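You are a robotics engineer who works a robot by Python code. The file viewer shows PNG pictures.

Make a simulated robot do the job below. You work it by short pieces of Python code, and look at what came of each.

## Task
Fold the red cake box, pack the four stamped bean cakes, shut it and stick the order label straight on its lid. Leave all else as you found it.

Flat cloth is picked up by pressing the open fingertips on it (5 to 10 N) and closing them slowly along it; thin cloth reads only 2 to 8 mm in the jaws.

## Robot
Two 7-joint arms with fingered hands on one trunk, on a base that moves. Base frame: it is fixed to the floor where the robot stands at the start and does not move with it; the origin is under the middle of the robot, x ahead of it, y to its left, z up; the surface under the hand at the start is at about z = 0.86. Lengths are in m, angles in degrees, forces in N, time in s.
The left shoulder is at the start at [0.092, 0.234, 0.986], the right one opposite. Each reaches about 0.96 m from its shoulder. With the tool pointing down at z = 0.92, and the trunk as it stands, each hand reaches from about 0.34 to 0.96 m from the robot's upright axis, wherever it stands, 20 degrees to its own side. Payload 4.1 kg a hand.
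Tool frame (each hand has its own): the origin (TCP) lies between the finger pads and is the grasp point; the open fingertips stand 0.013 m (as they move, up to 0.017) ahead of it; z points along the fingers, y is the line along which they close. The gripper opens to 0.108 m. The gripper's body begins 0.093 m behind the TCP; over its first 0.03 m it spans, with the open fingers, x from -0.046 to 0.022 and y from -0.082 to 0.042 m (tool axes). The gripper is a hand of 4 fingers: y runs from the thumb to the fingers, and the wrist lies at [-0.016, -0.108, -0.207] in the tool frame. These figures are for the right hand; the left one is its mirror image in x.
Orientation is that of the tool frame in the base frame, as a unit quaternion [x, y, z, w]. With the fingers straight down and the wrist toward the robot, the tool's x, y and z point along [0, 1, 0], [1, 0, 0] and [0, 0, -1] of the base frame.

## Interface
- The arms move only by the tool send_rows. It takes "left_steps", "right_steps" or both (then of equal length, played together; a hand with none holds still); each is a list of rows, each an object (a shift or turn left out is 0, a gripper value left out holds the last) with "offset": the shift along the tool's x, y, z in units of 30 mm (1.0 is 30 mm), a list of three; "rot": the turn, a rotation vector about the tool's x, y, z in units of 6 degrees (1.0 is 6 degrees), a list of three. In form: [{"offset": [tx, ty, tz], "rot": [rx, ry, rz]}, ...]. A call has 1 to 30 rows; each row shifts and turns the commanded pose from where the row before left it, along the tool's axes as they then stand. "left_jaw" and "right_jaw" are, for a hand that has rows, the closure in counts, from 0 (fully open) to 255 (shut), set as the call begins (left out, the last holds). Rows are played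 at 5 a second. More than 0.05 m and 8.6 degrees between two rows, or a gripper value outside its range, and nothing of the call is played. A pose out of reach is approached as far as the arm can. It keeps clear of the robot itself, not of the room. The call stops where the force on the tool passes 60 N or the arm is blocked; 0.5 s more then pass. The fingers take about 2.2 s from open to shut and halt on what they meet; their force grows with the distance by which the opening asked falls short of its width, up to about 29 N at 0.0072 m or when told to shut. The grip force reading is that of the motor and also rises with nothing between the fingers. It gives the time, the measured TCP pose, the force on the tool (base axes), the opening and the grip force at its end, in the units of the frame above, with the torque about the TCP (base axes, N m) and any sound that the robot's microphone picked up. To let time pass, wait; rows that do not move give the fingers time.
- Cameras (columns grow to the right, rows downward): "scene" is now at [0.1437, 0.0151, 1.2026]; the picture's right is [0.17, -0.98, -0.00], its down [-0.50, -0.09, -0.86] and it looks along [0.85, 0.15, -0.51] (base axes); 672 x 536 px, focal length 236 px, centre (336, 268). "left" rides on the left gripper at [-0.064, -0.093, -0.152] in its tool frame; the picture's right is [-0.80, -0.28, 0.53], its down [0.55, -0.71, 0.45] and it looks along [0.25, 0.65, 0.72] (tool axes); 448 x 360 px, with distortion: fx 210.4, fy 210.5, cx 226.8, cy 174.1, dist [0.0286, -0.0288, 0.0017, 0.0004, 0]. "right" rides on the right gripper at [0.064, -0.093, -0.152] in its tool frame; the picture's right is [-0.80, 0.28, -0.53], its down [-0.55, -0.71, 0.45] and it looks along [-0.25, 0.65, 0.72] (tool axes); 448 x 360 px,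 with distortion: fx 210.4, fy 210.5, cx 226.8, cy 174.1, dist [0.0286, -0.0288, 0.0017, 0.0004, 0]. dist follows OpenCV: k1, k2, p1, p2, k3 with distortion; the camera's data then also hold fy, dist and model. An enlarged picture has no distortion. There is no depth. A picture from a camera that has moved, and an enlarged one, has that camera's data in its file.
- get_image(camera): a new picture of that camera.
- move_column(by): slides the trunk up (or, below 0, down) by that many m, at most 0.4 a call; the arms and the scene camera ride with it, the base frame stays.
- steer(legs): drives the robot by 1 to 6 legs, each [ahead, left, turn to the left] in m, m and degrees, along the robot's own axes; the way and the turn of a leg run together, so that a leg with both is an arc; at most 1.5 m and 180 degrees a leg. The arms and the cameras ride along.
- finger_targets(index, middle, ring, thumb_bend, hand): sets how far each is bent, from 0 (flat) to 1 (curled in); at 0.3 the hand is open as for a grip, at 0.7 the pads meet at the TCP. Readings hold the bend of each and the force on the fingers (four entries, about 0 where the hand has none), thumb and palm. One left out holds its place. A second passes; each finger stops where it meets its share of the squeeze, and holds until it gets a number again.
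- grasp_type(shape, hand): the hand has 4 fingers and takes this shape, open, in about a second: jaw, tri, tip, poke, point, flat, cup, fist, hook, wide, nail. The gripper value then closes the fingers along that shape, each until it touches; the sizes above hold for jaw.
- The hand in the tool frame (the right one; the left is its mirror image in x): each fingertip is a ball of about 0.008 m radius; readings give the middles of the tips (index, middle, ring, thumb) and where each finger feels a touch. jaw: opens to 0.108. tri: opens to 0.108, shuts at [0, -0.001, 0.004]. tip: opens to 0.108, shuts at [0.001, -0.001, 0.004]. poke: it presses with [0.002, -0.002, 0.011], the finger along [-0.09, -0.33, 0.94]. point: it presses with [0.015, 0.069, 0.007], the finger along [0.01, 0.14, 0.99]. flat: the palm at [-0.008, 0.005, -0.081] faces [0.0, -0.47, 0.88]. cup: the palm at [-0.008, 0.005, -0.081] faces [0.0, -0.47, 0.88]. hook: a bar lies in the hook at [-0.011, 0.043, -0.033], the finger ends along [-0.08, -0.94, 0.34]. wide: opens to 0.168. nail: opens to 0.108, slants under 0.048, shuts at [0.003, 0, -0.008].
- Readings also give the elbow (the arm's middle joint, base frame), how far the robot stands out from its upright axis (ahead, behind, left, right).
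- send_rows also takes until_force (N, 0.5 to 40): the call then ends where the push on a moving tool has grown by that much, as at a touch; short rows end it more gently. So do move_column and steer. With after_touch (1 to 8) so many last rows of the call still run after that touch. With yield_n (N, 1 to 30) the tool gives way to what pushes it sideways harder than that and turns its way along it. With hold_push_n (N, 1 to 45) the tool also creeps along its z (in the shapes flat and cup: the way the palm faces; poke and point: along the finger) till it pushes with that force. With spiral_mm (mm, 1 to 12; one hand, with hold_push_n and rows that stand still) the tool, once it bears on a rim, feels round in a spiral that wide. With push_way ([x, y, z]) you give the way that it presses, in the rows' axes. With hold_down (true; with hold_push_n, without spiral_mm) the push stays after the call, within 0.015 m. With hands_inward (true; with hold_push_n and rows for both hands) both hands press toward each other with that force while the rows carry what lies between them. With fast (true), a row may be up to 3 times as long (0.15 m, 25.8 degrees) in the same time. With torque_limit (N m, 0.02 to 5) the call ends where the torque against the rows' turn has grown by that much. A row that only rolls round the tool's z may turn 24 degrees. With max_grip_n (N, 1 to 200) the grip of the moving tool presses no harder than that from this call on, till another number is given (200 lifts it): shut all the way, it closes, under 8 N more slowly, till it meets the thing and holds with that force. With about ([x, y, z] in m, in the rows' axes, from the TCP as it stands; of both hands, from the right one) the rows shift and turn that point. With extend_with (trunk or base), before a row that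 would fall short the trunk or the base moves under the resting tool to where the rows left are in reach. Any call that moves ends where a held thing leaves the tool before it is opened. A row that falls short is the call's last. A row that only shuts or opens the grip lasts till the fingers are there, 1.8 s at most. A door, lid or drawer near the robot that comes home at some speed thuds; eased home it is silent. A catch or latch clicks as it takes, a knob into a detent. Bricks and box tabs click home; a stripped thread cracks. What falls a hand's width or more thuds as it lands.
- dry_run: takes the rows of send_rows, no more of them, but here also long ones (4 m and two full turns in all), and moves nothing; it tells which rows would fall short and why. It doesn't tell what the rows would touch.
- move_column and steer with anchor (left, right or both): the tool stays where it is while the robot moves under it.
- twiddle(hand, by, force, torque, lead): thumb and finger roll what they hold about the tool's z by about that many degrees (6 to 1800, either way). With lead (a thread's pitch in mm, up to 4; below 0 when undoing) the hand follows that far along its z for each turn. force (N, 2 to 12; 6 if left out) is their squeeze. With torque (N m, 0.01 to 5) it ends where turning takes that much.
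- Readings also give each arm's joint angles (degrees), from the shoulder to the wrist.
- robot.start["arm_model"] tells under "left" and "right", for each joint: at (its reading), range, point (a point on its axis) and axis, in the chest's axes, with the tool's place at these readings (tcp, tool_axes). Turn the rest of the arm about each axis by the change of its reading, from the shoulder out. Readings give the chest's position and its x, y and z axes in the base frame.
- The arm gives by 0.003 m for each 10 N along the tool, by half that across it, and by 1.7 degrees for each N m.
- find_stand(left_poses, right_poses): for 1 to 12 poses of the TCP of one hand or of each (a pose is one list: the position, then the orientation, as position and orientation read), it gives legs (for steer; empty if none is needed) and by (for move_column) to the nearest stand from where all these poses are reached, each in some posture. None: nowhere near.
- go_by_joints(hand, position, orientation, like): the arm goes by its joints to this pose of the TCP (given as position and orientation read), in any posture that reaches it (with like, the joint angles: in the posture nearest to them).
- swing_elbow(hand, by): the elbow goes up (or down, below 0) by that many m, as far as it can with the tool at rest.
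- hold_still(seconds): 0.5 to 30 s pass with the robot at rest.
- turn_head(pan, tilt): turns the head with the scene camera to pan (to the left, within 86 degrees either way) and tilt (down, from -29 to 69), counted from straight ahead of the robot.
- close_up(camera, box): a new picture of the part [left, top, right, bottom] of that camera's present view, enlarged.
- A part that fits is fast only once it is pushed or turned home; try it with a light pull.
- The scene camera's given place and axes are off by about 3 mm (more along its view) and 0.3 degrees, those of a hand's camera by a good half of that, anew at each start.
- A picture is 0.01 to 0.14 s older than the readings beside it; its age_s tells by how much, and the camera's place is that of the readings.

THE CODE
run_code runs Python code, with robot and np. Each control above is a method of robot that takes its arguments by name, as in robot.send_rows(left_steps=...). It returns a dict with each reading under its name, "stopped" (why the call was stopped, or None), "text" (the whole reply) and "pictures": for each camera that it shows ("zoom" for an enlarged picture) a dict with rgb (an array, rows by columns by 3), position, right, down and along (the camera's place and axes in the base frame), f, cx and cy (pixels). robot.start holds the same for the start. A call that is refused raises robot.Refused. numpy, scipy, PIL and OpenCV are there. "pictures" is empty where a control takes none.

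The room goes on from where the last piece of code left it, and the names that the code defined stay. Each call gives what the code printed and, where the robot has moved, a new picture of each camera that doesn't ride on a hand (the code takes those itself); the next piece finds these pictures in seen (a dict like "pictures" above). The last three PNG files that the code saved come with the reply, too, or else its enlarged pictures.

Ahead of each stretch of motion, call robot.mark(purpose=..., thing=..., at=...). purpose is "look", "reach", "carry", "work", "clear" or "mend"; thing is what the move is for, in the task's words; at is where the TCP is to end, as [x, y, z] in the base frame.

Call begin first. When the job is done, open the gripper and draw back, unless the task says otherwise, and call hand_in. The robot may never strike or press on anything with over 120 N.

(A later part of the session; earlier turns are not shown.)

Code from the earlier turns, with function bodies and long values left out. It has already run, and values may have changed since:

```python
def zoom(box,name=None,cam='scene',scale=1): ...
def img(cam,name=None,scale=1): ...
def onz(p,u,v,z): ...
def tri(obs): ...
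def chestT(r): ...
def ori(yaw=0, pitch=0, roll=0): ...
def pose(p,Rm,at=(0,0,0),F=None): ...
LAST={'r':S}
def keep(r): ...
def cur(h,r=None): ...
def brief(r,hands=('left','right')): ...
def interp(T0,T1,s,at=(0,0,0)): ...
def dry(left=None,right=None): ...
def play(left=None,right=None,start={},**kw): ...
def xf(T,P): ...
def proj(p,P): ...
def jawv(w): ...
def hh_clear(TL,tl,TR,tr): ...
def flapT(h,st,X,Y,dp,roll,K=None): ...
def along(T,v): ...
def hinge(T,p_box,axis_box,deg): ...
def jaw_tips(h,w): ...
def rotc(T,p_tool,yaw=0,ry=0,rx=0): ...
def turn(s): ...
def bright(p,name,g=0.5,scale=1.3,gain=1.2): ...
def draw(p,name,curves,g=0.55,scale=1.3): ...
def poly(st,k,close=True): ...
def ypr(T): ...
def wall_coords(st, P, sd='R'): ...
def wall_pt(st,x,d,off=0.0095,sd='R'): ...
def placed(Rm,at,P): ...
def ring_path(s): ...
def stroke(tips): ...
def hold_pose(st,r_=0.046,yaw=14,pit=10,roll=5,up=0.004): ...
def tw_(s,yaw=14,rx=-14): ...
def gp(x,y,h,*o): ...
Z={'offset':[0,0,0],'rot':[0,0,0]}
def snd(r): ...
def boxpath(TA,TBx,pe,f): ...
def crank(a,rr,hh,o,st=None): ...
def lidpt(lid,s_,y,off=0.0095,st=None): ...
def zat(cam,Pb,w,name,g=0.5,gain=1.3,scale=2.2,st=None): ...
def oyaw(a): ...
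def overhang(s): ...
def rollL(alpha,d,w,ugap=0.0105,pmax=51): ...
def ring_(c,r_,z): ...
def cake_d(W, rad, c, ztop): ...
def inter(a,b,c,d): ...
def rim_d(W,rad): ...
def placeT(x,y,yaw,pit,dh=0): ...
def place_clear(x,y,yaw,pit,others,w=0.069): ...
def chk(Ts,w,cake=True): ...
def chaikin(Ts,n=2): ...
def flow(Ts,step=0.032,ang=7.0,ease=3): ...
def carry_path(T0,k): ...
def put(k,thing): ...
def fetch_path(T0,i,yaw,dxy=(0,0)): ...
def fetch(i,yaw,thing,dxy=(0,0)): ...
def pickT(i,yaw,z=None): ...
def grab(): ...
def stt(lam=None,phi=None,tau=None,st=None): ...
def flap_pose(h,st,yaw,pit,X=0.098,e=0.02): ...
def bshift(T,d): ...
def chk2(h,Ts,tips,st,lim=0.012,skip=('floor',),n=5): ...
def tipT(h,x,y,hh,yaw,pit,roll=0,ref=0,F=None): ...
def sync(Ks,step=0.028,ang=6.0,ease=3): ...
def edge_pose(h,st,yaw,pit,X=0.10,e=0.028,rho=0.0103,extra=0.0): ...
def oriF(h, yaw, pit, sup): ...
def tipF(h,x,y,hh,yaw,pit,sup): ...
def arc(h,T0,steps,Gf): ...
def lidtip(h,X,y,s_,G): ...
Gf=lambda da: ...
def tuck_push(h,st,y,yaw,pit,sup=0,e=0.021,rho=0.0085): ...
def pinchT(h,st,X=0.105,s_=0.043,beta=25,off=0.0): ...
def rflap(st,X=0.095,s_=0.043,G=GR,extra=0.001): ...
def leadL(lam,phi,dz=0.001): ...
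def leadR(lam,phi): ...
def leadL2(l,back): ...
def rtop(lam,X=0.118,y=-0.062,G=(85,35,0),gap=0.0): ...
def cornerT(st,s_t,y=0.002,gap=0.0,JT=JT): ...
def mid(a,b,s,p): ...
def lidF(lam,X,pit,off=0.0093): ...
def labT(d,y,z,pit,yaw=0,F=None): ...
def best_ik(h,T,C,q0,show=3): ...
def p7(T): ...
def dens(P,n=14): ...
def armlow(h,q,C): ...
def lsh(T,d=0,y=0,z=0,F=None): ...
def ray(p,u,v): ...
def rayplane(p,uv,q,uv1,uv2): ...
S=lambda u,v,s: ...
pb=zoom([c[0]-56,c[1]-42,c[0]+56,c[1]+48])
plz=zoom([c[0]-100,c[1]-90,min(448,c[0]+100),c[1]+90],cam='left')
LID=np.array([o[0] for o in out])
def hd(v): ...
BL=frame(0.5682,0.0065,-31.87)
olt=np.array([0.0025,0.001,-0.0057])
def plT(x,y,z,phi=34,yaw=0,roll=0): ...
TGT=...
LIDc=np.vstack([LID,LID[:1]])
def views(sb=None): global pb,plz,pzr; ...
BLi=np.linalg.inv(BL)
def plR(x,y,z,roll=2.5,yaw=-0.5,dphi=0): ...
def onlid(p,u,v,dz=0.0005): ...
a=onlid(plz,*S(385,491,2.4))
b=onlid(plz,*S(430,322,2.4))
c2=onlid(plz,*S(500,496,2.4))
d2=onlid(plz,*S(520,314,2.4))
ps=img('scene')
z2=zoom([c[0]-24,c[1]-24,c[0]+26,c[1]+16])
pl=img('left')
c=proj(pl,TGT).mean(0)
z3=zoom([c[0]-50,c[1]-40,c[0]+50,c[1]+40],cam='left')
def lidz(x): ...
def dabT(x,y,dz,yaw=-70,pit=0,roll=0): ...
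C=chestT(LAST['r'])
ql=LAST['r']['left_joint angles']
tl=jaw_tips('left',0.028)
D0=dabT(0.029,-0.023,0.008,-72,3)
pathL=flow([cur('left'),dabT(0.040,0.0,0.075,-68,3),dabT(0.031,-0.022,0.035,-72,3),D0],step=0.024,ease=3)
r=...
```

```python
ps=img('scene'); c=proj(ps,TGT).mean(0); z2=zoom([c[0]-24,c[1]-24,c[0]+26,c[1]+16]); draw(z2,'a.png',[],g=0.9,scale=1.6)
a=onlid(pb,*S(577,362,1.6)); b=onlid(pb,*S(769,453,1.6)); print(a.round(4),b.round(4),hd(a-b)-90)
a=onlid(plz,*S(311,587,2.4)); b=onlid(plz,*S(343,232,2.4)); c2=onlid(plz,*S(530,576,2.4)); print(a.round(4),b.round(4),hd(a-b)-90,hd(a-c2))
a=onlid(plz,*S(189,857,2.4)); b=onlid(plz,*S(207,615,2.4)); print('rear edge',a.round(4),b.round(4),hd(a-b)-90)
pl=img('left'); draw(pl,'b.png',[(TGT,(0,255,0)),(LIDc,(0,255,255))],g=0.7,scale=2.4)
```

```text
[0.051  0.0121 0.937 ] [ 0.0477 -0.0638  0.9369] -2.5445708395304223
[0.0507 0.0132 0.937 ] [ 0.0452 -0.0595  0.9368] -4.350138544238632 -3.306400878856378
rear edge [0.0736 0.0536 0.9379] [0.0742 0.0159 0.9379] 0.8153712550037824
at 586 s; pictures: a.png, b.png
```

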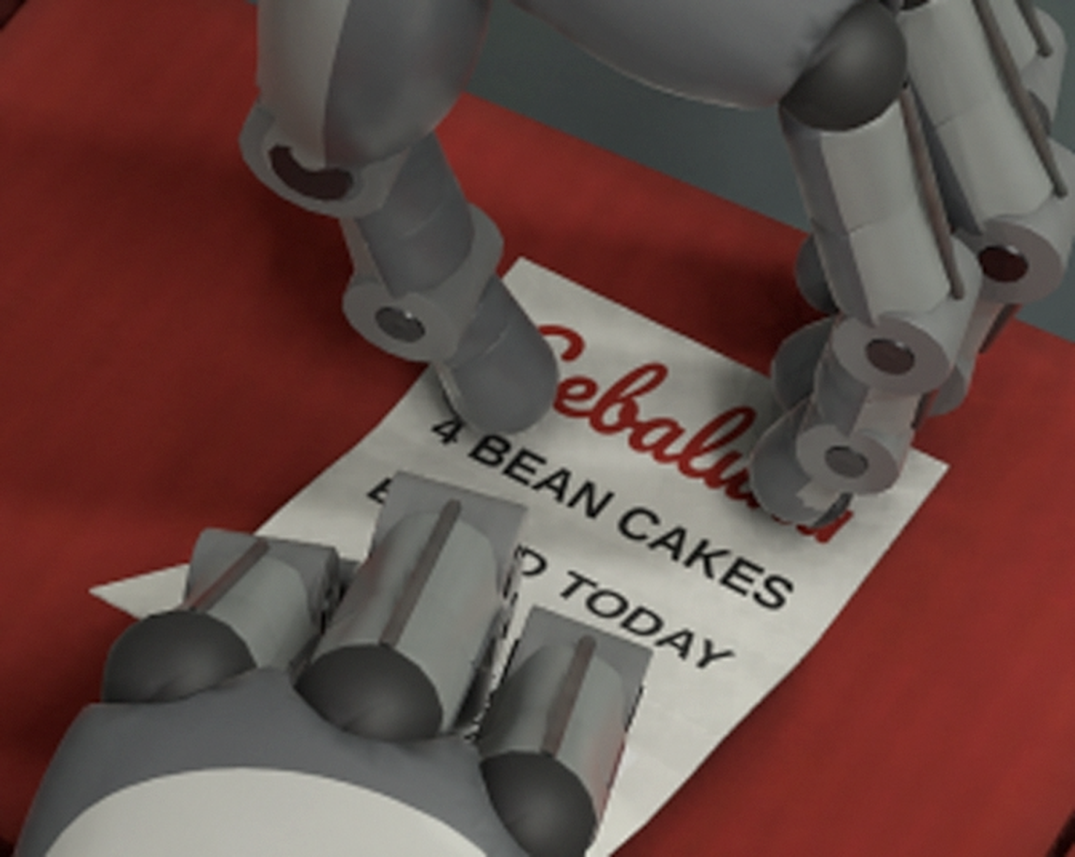

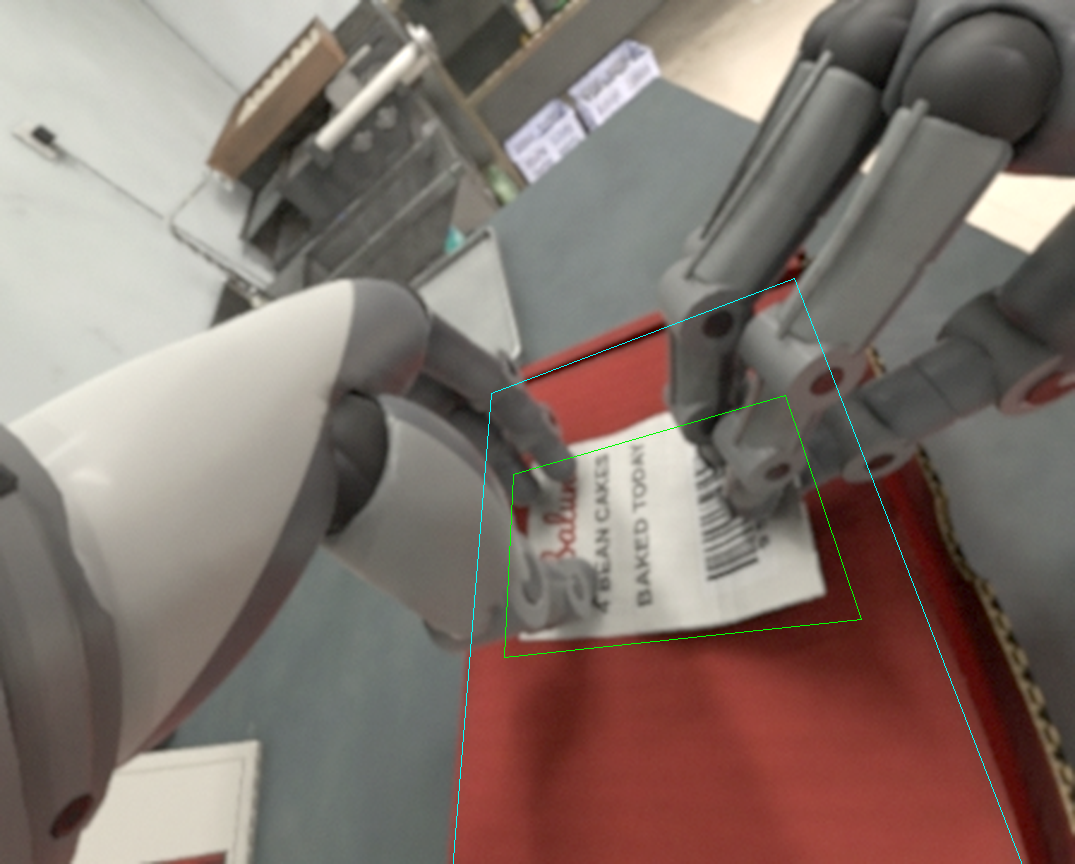

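```python
a=onlid(z2,*S(519,256,1.6)); b=onlid(z2,*S(949,465,1.6)); c2=onlid(z2,*S(362,441,1.6)); d2=onlid(z2,*S(830,620,1.6))
print(a.round(4),b.round(4),hd(a-b)-90,hd(a-c2),hd(b-d2))
n_=tri([(z2,*S(90,592,1.6)),(plz,*S(917,492,2.4))]); f_=tri([(z2,*S(519,256,1.6)),(plz,*S(311,587,2.4))])
W=xf(BLi,np.array([n_[0],f_[0]])); print(W.round(4),n_[1],f_[1],hd(W[1]-W[0]))
a=onlid(z2,*S(470,93,1.6)); b=onlid(z2,*S(1074,341,1.6)); print('rear',a.round(4),b.round(4),hd(a-b)-90)
print(LAST['r']['right_bend'])
```

```text
[0.0514 0.0119 0.9371] [ 0.0471 -0.0641  0.9369] -3.1779536392019594 -3.6997966741762753 -3.862704932325904
[[-0.053   0.0188  0.9671]
 [ 0.0524  0.0127  0.9352]] [np.float64(0.0006773881993167568), np.float64(0.0006773881993167651)] [np.float64(0.00028845548784667177), np.float64(0.00028845548784645113)] -3.3114196518188654
rear [0.0761 0.0353 0.938 ] [ 0.0767 -0.0699  0.938 ] 0.3358855817769495
[0.71, 0.71, 0.73, 0.69]
at 586 s; pictures: none, as the robot has not moved
```

```python
TL=cur('left'); Tn=cur('right'); NE=xf(BLi@Tn,olt[None])[0]; print(NE)
goal=plR(NE[0]+0.004,NE[1],NE[2]+0.002,roll=0,yaw=3.2)
pl_=[lsh(TL,0,0,0.003),lsh(TL,0,0,0.005)]
pr_=[Tn,interp(Tn,goal,0.15),interp(Tn,goal,0.5),interp(Tn,goal,0.85),goal]
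robot.mark(purpose='mend',thing='order label',at=goal[:3,3].round(4).tolist())
r=play(left=pl_,right=pr_)
brief(r); print(snd(r), xf(BLi@cur('right'),olt[None]))
def views2():
    global z2,plz,pb
    ps=img('scene'); c=proj(ps,TGT).mean(0); z2=zoom([c[0]-24,c[1]-24,c[0]+26,c[1]+16]); draw(z2,'a.png',[(TGT,(0,255,0)),(LIDc,(0,255,255))],g=0.9,scale=1.6)
    pl=img('left'); c=proj(pl,TGT).mean(0); c=np.clip(c,[100,90],[348,270]); plz=zoom([c[0]-100,c[1]-90,c[0]+100,c[1]+90],cam='left'); draw(plz,'b.png',[(TGT,(0,255,0)),(LIDc,(0,255,255))],g=0.7,scale=2.4)
    c=proj(ps,LID).mean(0); pb=zoom([c[0]-56,c[1]-52,c[0]+56,c[1]+38]); draw(pb,'c.png',[(TGT,(0,255,0)),(LIDc,(0,255,255))],g=0.6,scale=1.6)
views2()
```

```text
[-0.0501 -0.0172  0.9657]
t 587.6 stopped: None
left tcp(box) [ 0.0303 -0.0221  0.9532] F(box) [0.  0.  0.8] w 0.0305 ff [0.1, 0.0, 0.0, 0.1, 0.0, 0.0] q [ 54.  38. -56.  97.  91. -64. -42.] elb [-0.31  0.22  1.16]
   tips(box) [[0.0287, -0.0466, 0.9507], [0.0469, -0.0405, 0.9499], [0.0627, -0.0362, 0.9549], [0.0245, -0.0001, 0.9487]]
right tcp(box) [-0.0387 -0.0188  0.9633] F(box) [-0.4 -0.6  0.7] w 0.0004 ff [6.8, 4.2, 0.6, 0.1, 11.3, 0.0] q [ 16.   1. -66.  84. -80. -82. 102.] elb [-0.24 -0.43  0.95]
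   tips(box) [[-0.0358, -0.0093, 0.9663], [-0.032, -0.0272, 0.9634], [-0.0355, -0.0446, 0.9563], [-0.0411, -0.0172, 0.9571]]
   > right_touch: [[0.0081, 0.0001, 0.0033], [-0.0084, -0.001, 0.0031], [-0.0234, -0.0085, -0.0022], [0.0011, -0.001, 0.0026]]
   > left joints allow a turn about the tool's z of: [150.0, -130.0]
   > right joints allow a turn about the tool's z of: [10.0, -280.0]
   > stops so far: 2
[] [[-0.0454 -0.018   0.9676]]
at 588 s; pictures: scene, a.png, b.png, c.png
```

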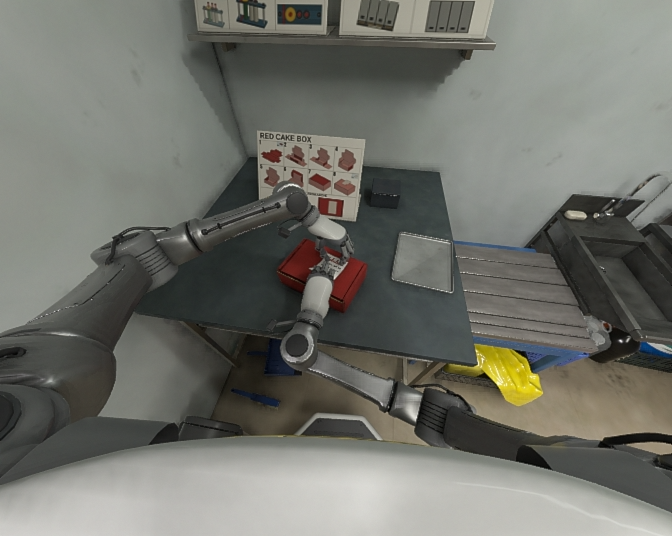

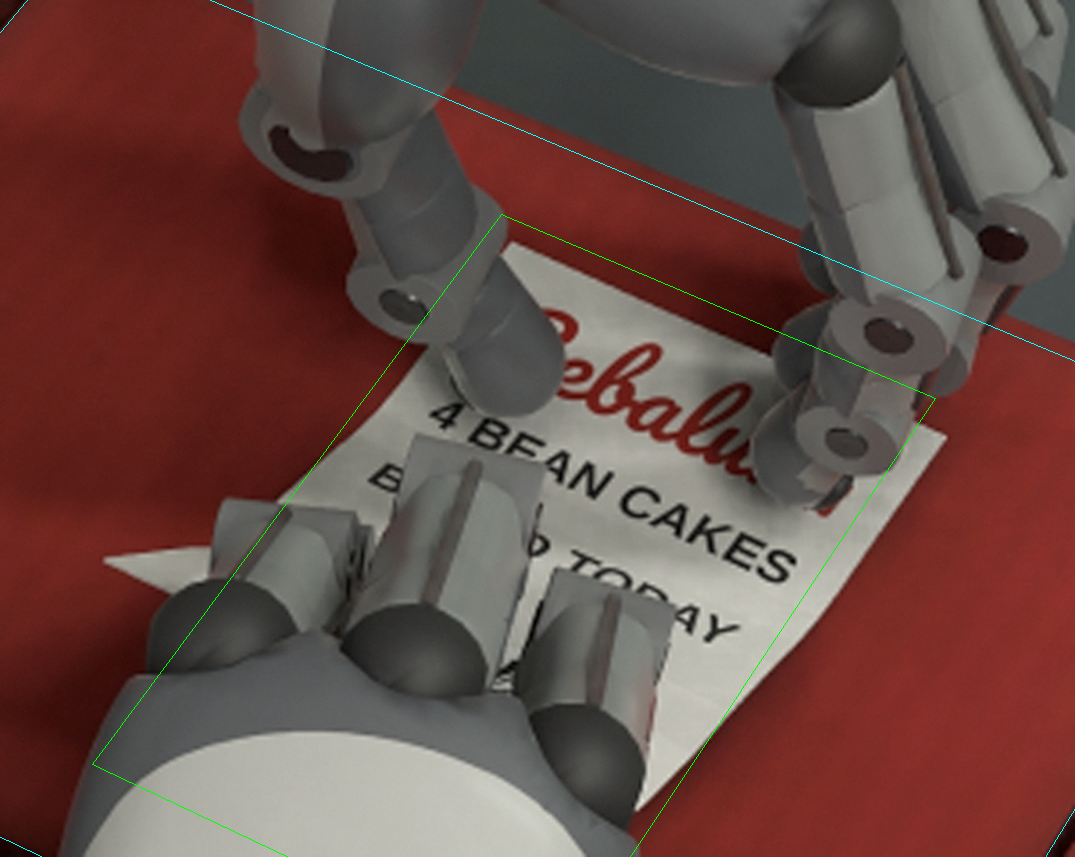

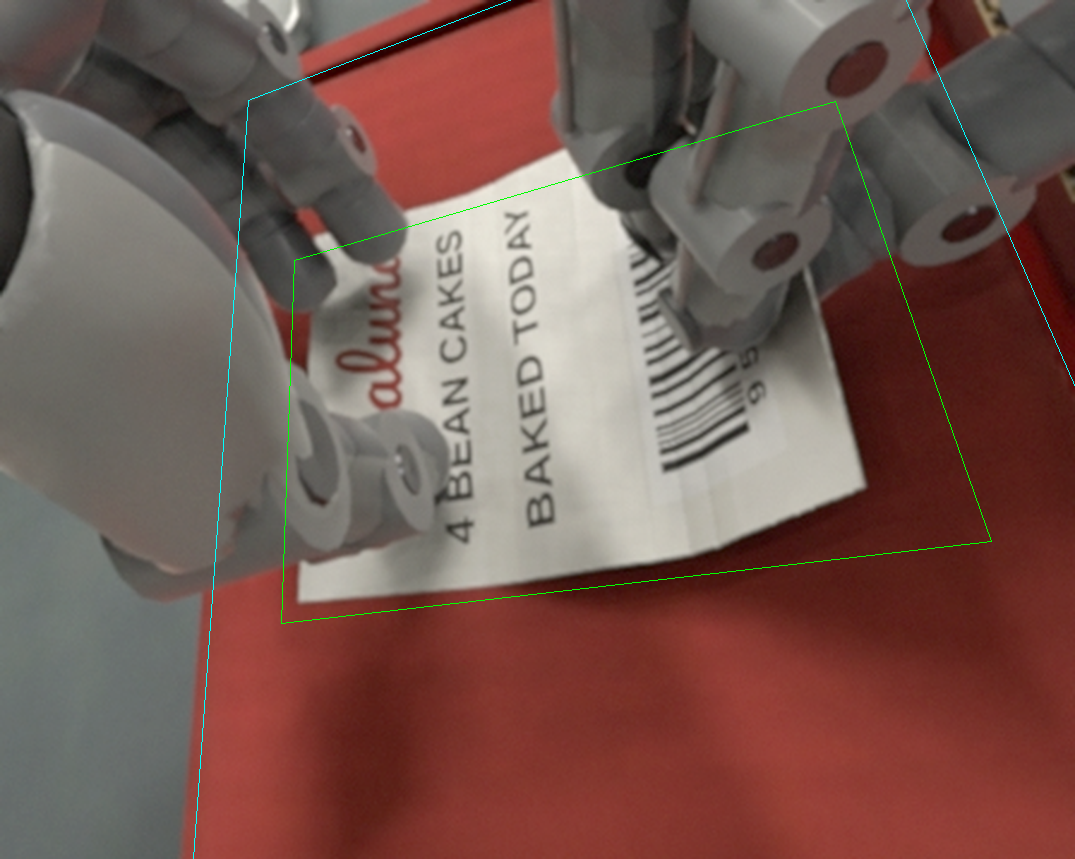

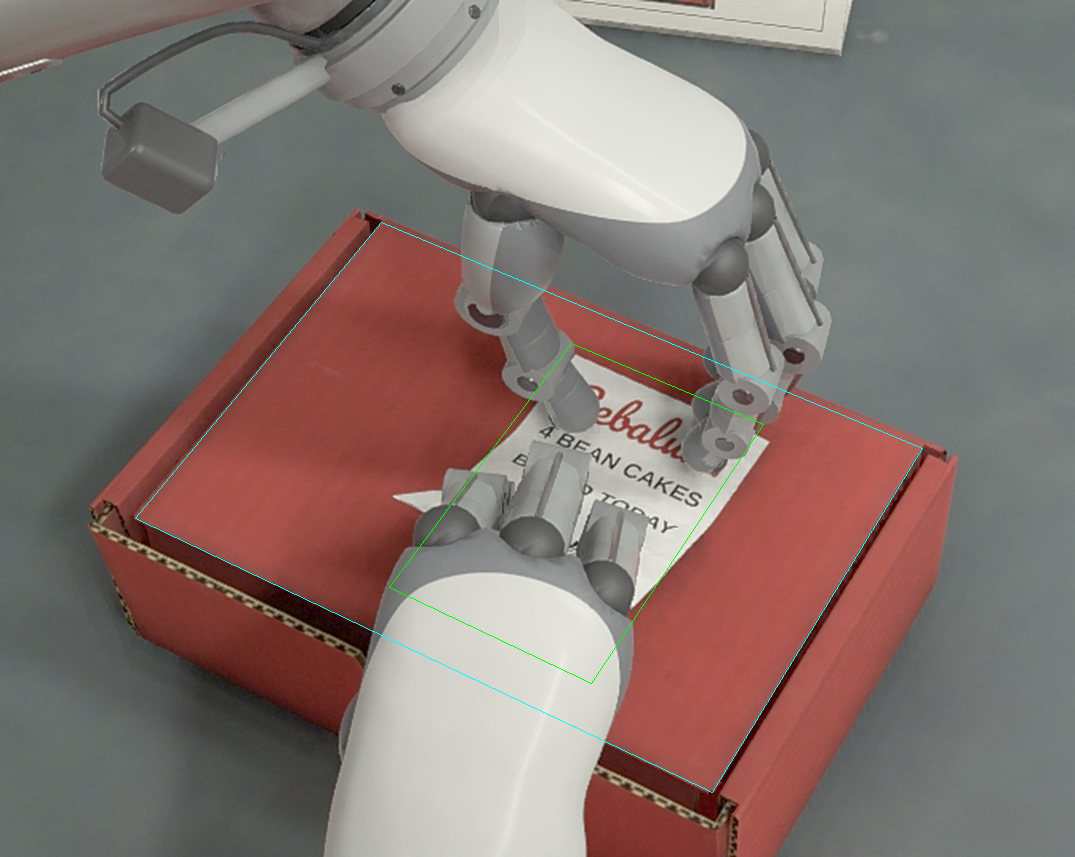

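```python
a=onlid(z2,*S(512,241,1.6)); b=onlid(z2,*S(947,436,1.6)); c2=onlid(z2,*S(385,395,1.6)); d2=onlid(z2,*S(835,585,1.6))
print(a.round(4),b.round(4),hd(a-b)-90,hd(a-c2),hd(b-d2))
n_=tri([(z2,*S(103,561,1.6)),(plz,*S(866,487,2.4))]); f_=tri([(z2,*S(512,241,1.6)),(plz,*S(298,602,2.4))]); g_=tri([(z2,*S(947,436,1.6)),(plz,*S(315,236,2.4))])
W=xf(BLi,np.array([n_[0],f_[0],g_[0]])); print(W.round(4),n_[1],f_[1],hd(W[1]-W[0]),hd(W[1]-W[2])-90)
a=onlid(plz,*S(298,602,2.4)); b=onlid(plz,*S(315,236,2.4)); c2=onlid(plz,*S(470,589,2.4)); print(a.round(4),b.round(4),hd(a-b)-90,hd(a-c2))
```

```text
[0.0534 0.0142 0.9371] [ 0.0517 -0.0616  0.9371] -1.2378962137842535 -2.837097301250485 -3.22307322165047
[[-0.0482  0.0188  0.9689]
 [ 0.0548  0.015   0.9354]
 [ 0.0522 -0.0613  0.9365]] [np.float64(3.9314763719956135e-05), np.float64(3.931476371996805e-05)] [np.float64(0.00015281805406721703), np.float64(0.00015281805406713465)] -2.138418393871539 -1.9388138108971873
[0.0538 0.0154 0.9371] [ 0.0518 -0.0609  0.9371] -1.4719995057161697 -2.1678856421329087
at 588 s; pictures: none, as the robot has not moved
```

```python
Tn=cur('right'); NE=xf(BLi@Tn,olt[None])[0]
goal=plR(NE[0]+0.001,NE[1],NE[2],roll=0,yaw=2.6)
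robot.mark(purpose='mend',thing='order label',at=goal[:3,3].round(4).tolist())
r=play(right=[interp(Tn,goal,0.4),interp(Tn,goal,0.8),goal])
brief(r,('right',)); print(snd(r), xf(BLi@cur('right'),olt[None]))
views2()
```

```text
t 588.7 stopped: None
right tcp(box) [-0.0377 -0.0175  0.9618] F(box) [ 0.6  0.1 -0.3] w 0.0005 ff [6.4, 4.5, 0.1, 0.0, 11.2, 0.1] q [ 16.   2. -66.  86. -79. -80. 102.] elb [-0.23 -0.44  0.95]
   tips(box) [[-0.0351, -0.0078, 0.9647], [-0.0306, -0.0255, 0.9619], [-0.0325, -0.0443, 0.9549], [-0.0401, -0.016, 0.9556]]
   > right_touch: [[0.0088, 0.0001, 0.0031], [-0.0087, -0.0009, 0.003], -, [0.0006, -0.0002, 0.0027]]
   > right joints allow a turn about the tool's z of: [20.0, -260.0]
   > stops so far: 2
[] [[-0.0443 -0.0168  0.9661]]
at 589 s; pictures: scene, a.png, b.png, c.png
```

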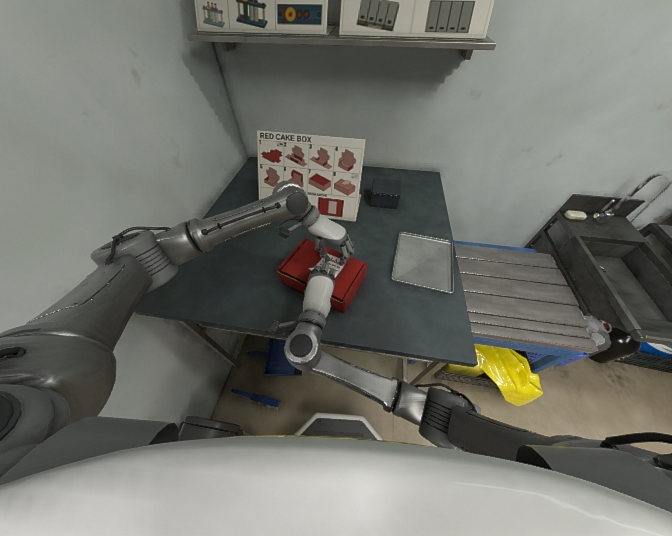

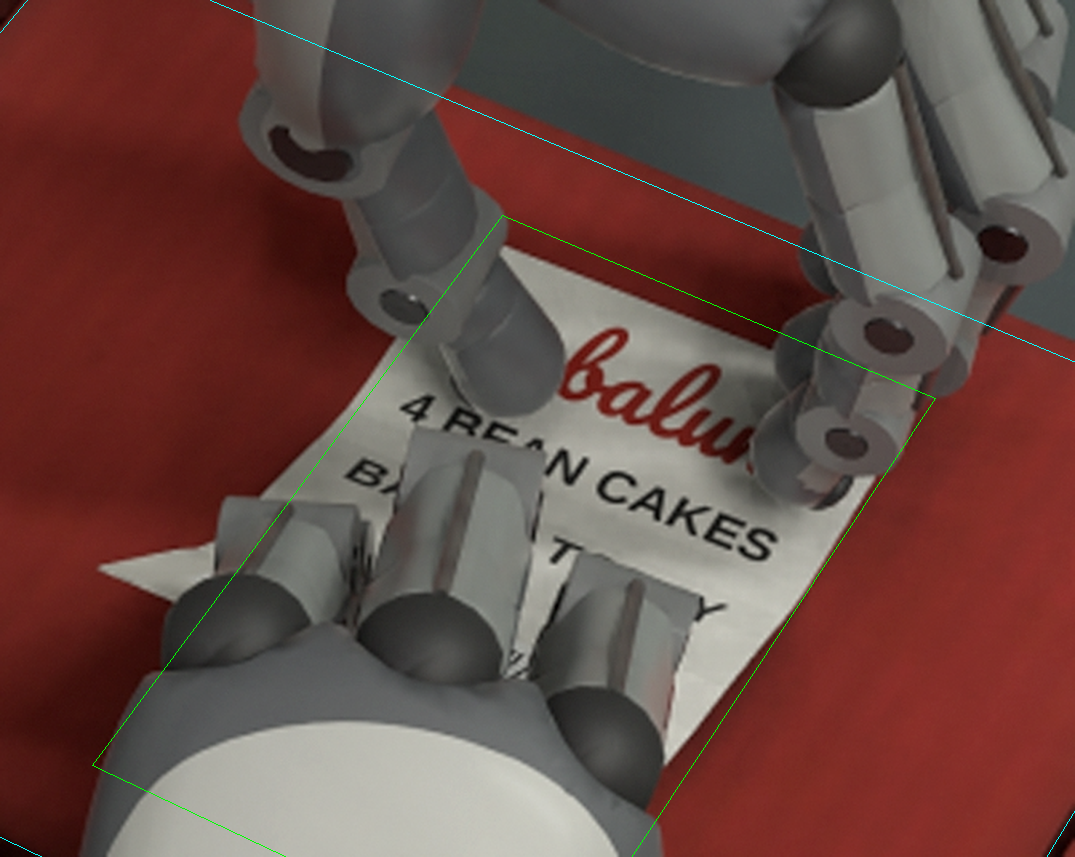

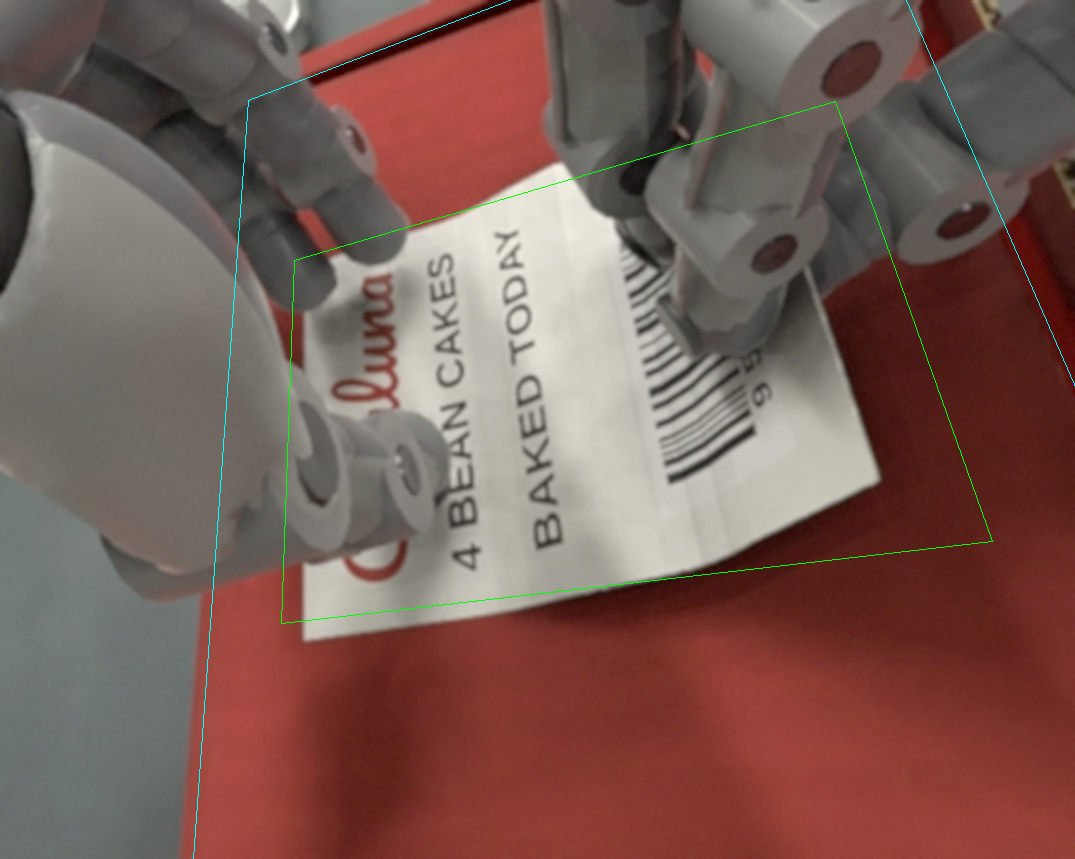

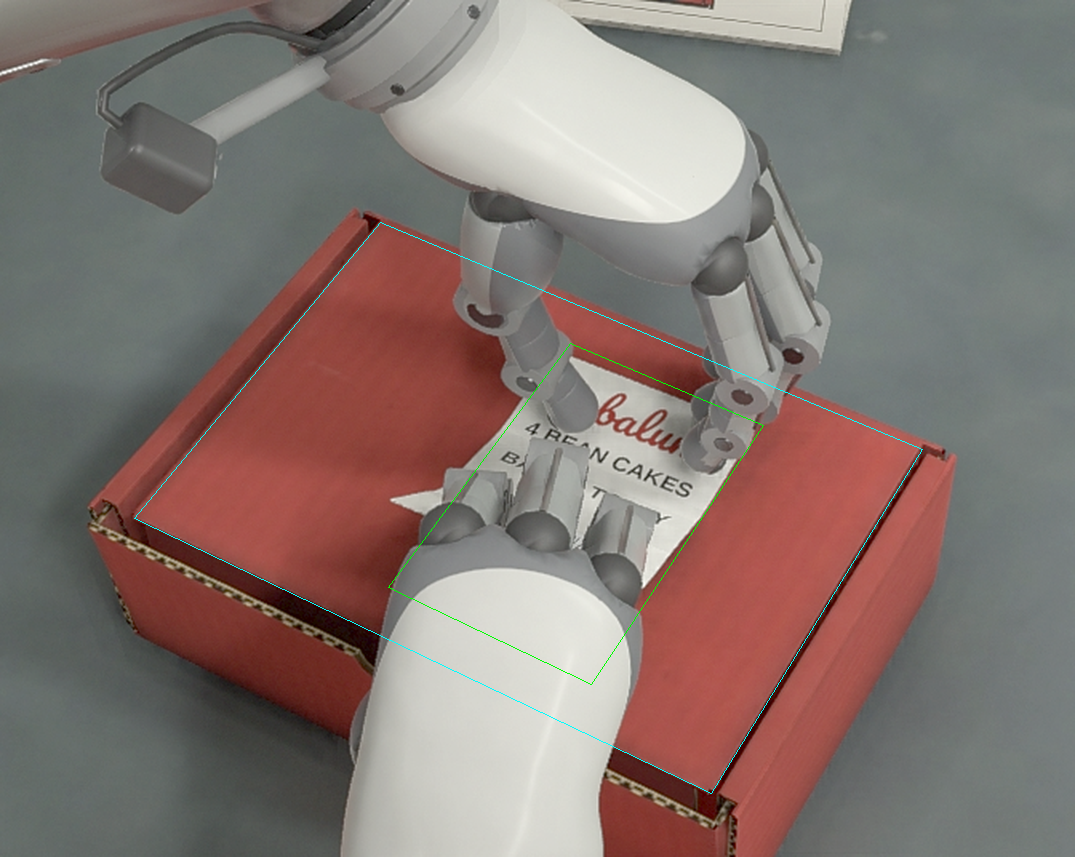

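```python
a=onlid(plz,*S(304,640,2.4)); b=onlid(plz,*S(304,315,2.4)); c2=onlid(plz,*S(470,616,2.4)); print(a.round(4),b.round(4),hd(a-b)-90,hd(a-c2))
a=onlid(z2,*S(505,246,1.6)); b=onlid(z2,*S(773,350,1.6)); print(a.round(4),b.round(4),hd(a-b)-90)
TL=cur('left')
robot.mark(purpose='work',thing='order label',at=(TL[:3,3]-[0,0,0.005]).round(4).tolist())
r=keep(robot.send_rows(left_steps=[Z]*6,hold_push_n=6,hold_down=True))
brief(r); print(snd(r))
views2()
```

```text
[0.0523 0.0218 0.9371] [ 0.0542 -0.042   0.9372] 1.7287965200696078 1.726079195817893
[0.0521 0.0148 0.9371] [ 0.0538 -0.0309  0.9371] 2.140411782024927
t 590.4 stopped: None
left tcp(box) [ 0.032  -0.0234  0.9491] F(box) [-2.7  1.   6.7] w 0.0295 ff [0.0, 0.0, 0.1, 0.0, 7.1, 0.0] q [ 54.  38. -56.  97.  91. -64. -42.] elb [-0.31  0.21  1.16]
   tips(box) [[0.0305, -0.0479, 0.9464], [0.0487, -0.0418, 0.9456], [0.0644, -0.0375, 0.9505], [0.0262, -0.0014, 0.9448]]
right tcp(box) [-0.038  -0.0178  0.9617] F(box) [ 0.4 -0.5  0.3] w 0.0001 ff [6.5, 4.4, 0.0, 0.1, 11.1, 0.0] q [ 16.   2. -66.  86. -79. -80. 102.] elb [-0.23 -0.44  0.95]
   tips(box) [[-0.0354, -0.0081, 0.9646], [-0.03, -0.0259, 0.9609], [-0.0328, -0.0446, 0.9548], [-0.0404, -0.0163, 0.9555]]
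   > left_mean force: [-0.28, 0.66, 4.28]
   > left_touch: [-, -, -, [-0.0017, -0.0264, 0.0121]]
   > right_mean force: [0.05, -0.1, -0.1]
   > right_touch: [[0.0086, -0.0005, 0.0033], [-0.0093, -0.0013, 0.003], -, [0.0011, -0.0013, 0.0032]]
   > left joints allow a turn about the tool's z of: [150.0, -130.0]
   > stops so far: 2
[]
at 590 s; pictures: scene, a.png, b.png, c.png
```

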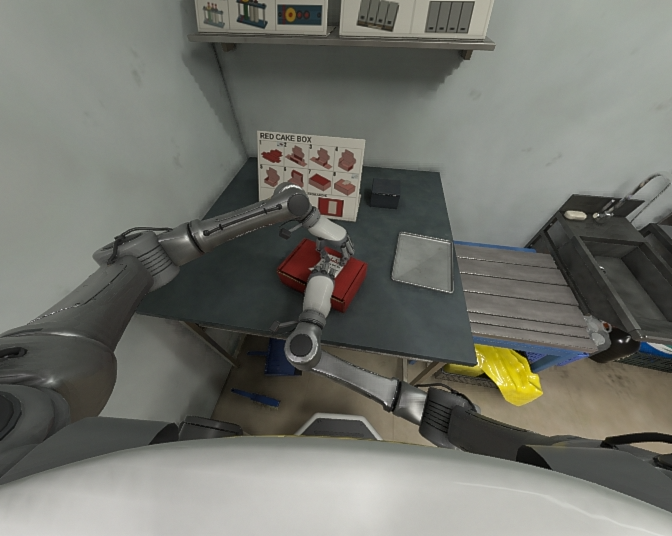

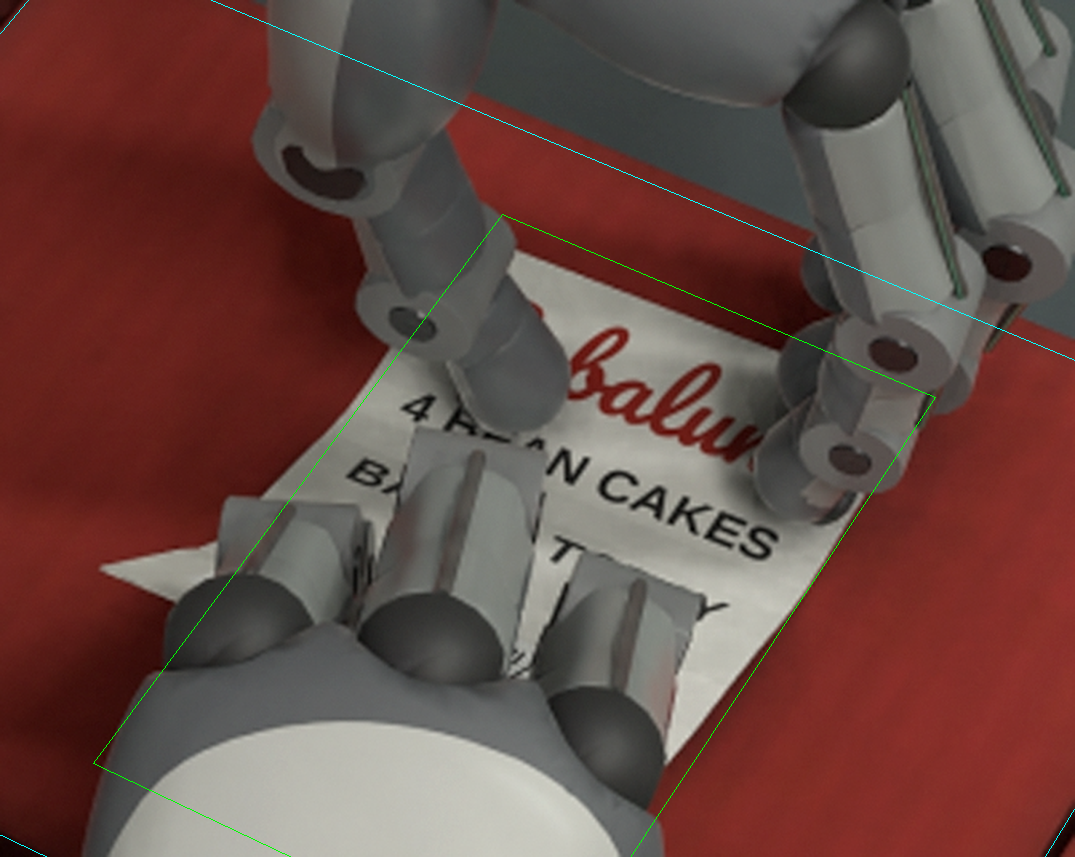

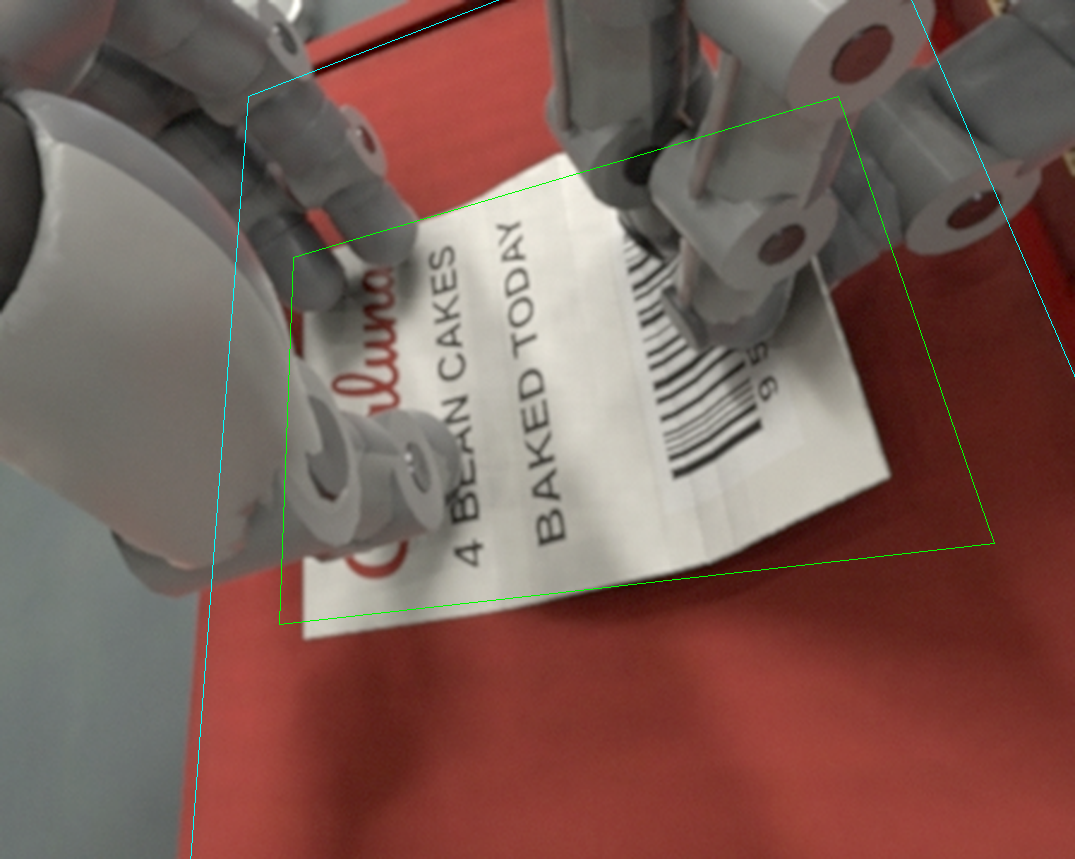

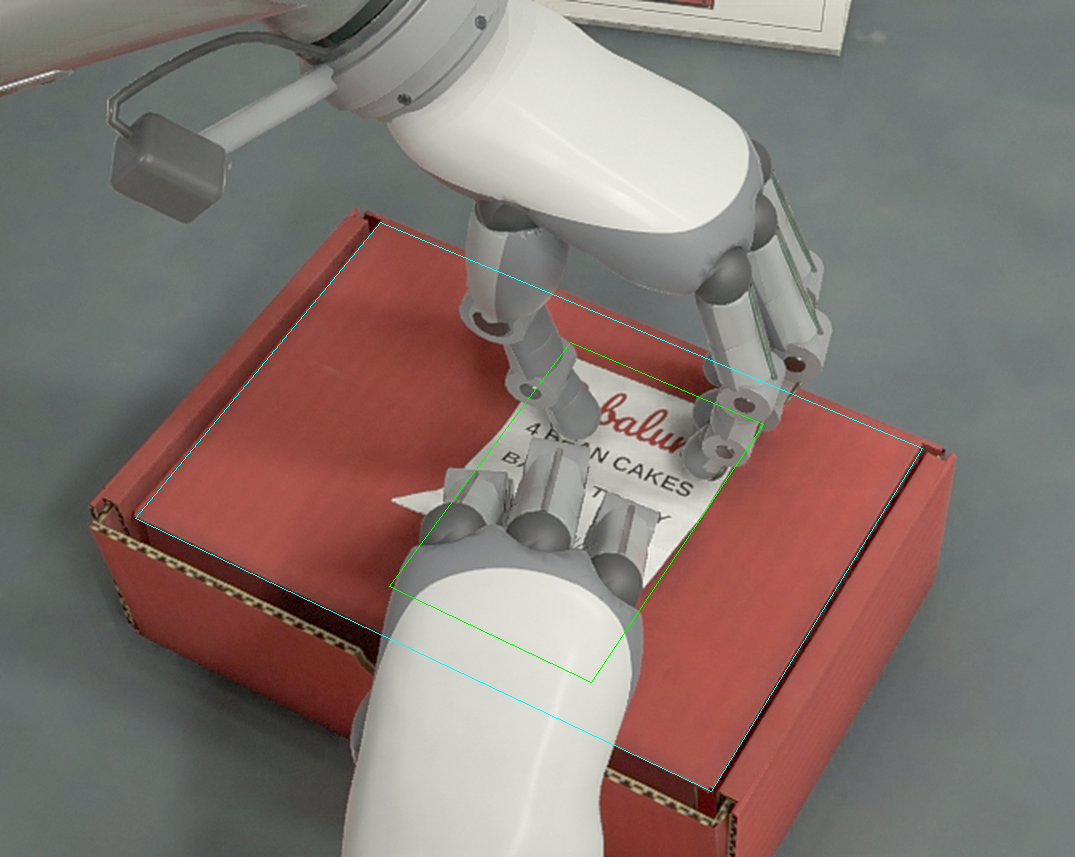

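```python
Tn=cur('right')
W1=lsh(Tn,-0.016,0,0.004,BL); W2=lsh(Tn,-0.05,-0.006,0.012,BL)
path=[Tn]+flow([Tn,W1,W2],step=0.010,ease=2); dry(right=path)
robot.mark(purpose='clear',thing='order label',at=W2[:3,3].round(4).tolist())
r=play(right=path,right_jaw=jawv(0.014))
brief(r); print(snd(r))
views2()
pzr=zoom([130,150,310,320],cam='right'); draw(pzr,'c.png',[],g=0.6,scale=2.2)
```

```text
every row is in reach
right fingertips at the last pose, as now bent (base frame): [[0.486, 0.041, 0.977], [0.481, 0.023, 0.974], [0.469, 0.009, 0.968], [0.477, 0.037, 0.968]]
t 593.3 stopped: None
left tcp(box) [ 0.0319 -0.0244  0.951 ] F(box) [-0.   0.2  6.8] w 0.0301 ff [0.0, 0.0, 0.1, 0.0, 6.0, 0.1] q [ 54.  38. -56.  97.  91. -64. -42.] elb [-0.31  0.21  1.17]
   tips(box) [[0.0303, -0.0489, 0.9483], [0.0485, -0.0428, 0.9476], [0.0642, -0.0385, 0.9526], [0.0266, -0.0011, 0.9466]]
right tcp(box) [-0.0885 -0.0234  0.9733] F(box) [-0.3  0.4  0.2] w 0.0163 ff [0.0, 0.0, 0.0, 0.1, 0.9, 0.0] q [ 12.   0. -69.  89. -83. -83.  98.] elb [-0.25 -0.44  0.95]
   tips(box) [[-0.0784, -0.0126, 0.984], [-0.0749, -0.032, 0.9817], [-0.0716, -0.0503, 0.9805], [-0.0967, -0.0233, 0.9585]]
   > left_touch: [-, -, -, [-0.0019, -0.0283, 0.0125]]
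   > right_touch: [-, -, -, [-0.0003, -0.0085, -0.0001]]
   > right joints allow a turn about the tool's z of: [10.0, -280.0]
   > stops so far: 2
[]
at 593 s; pictures: scene, a.png, b.png, c.png
```

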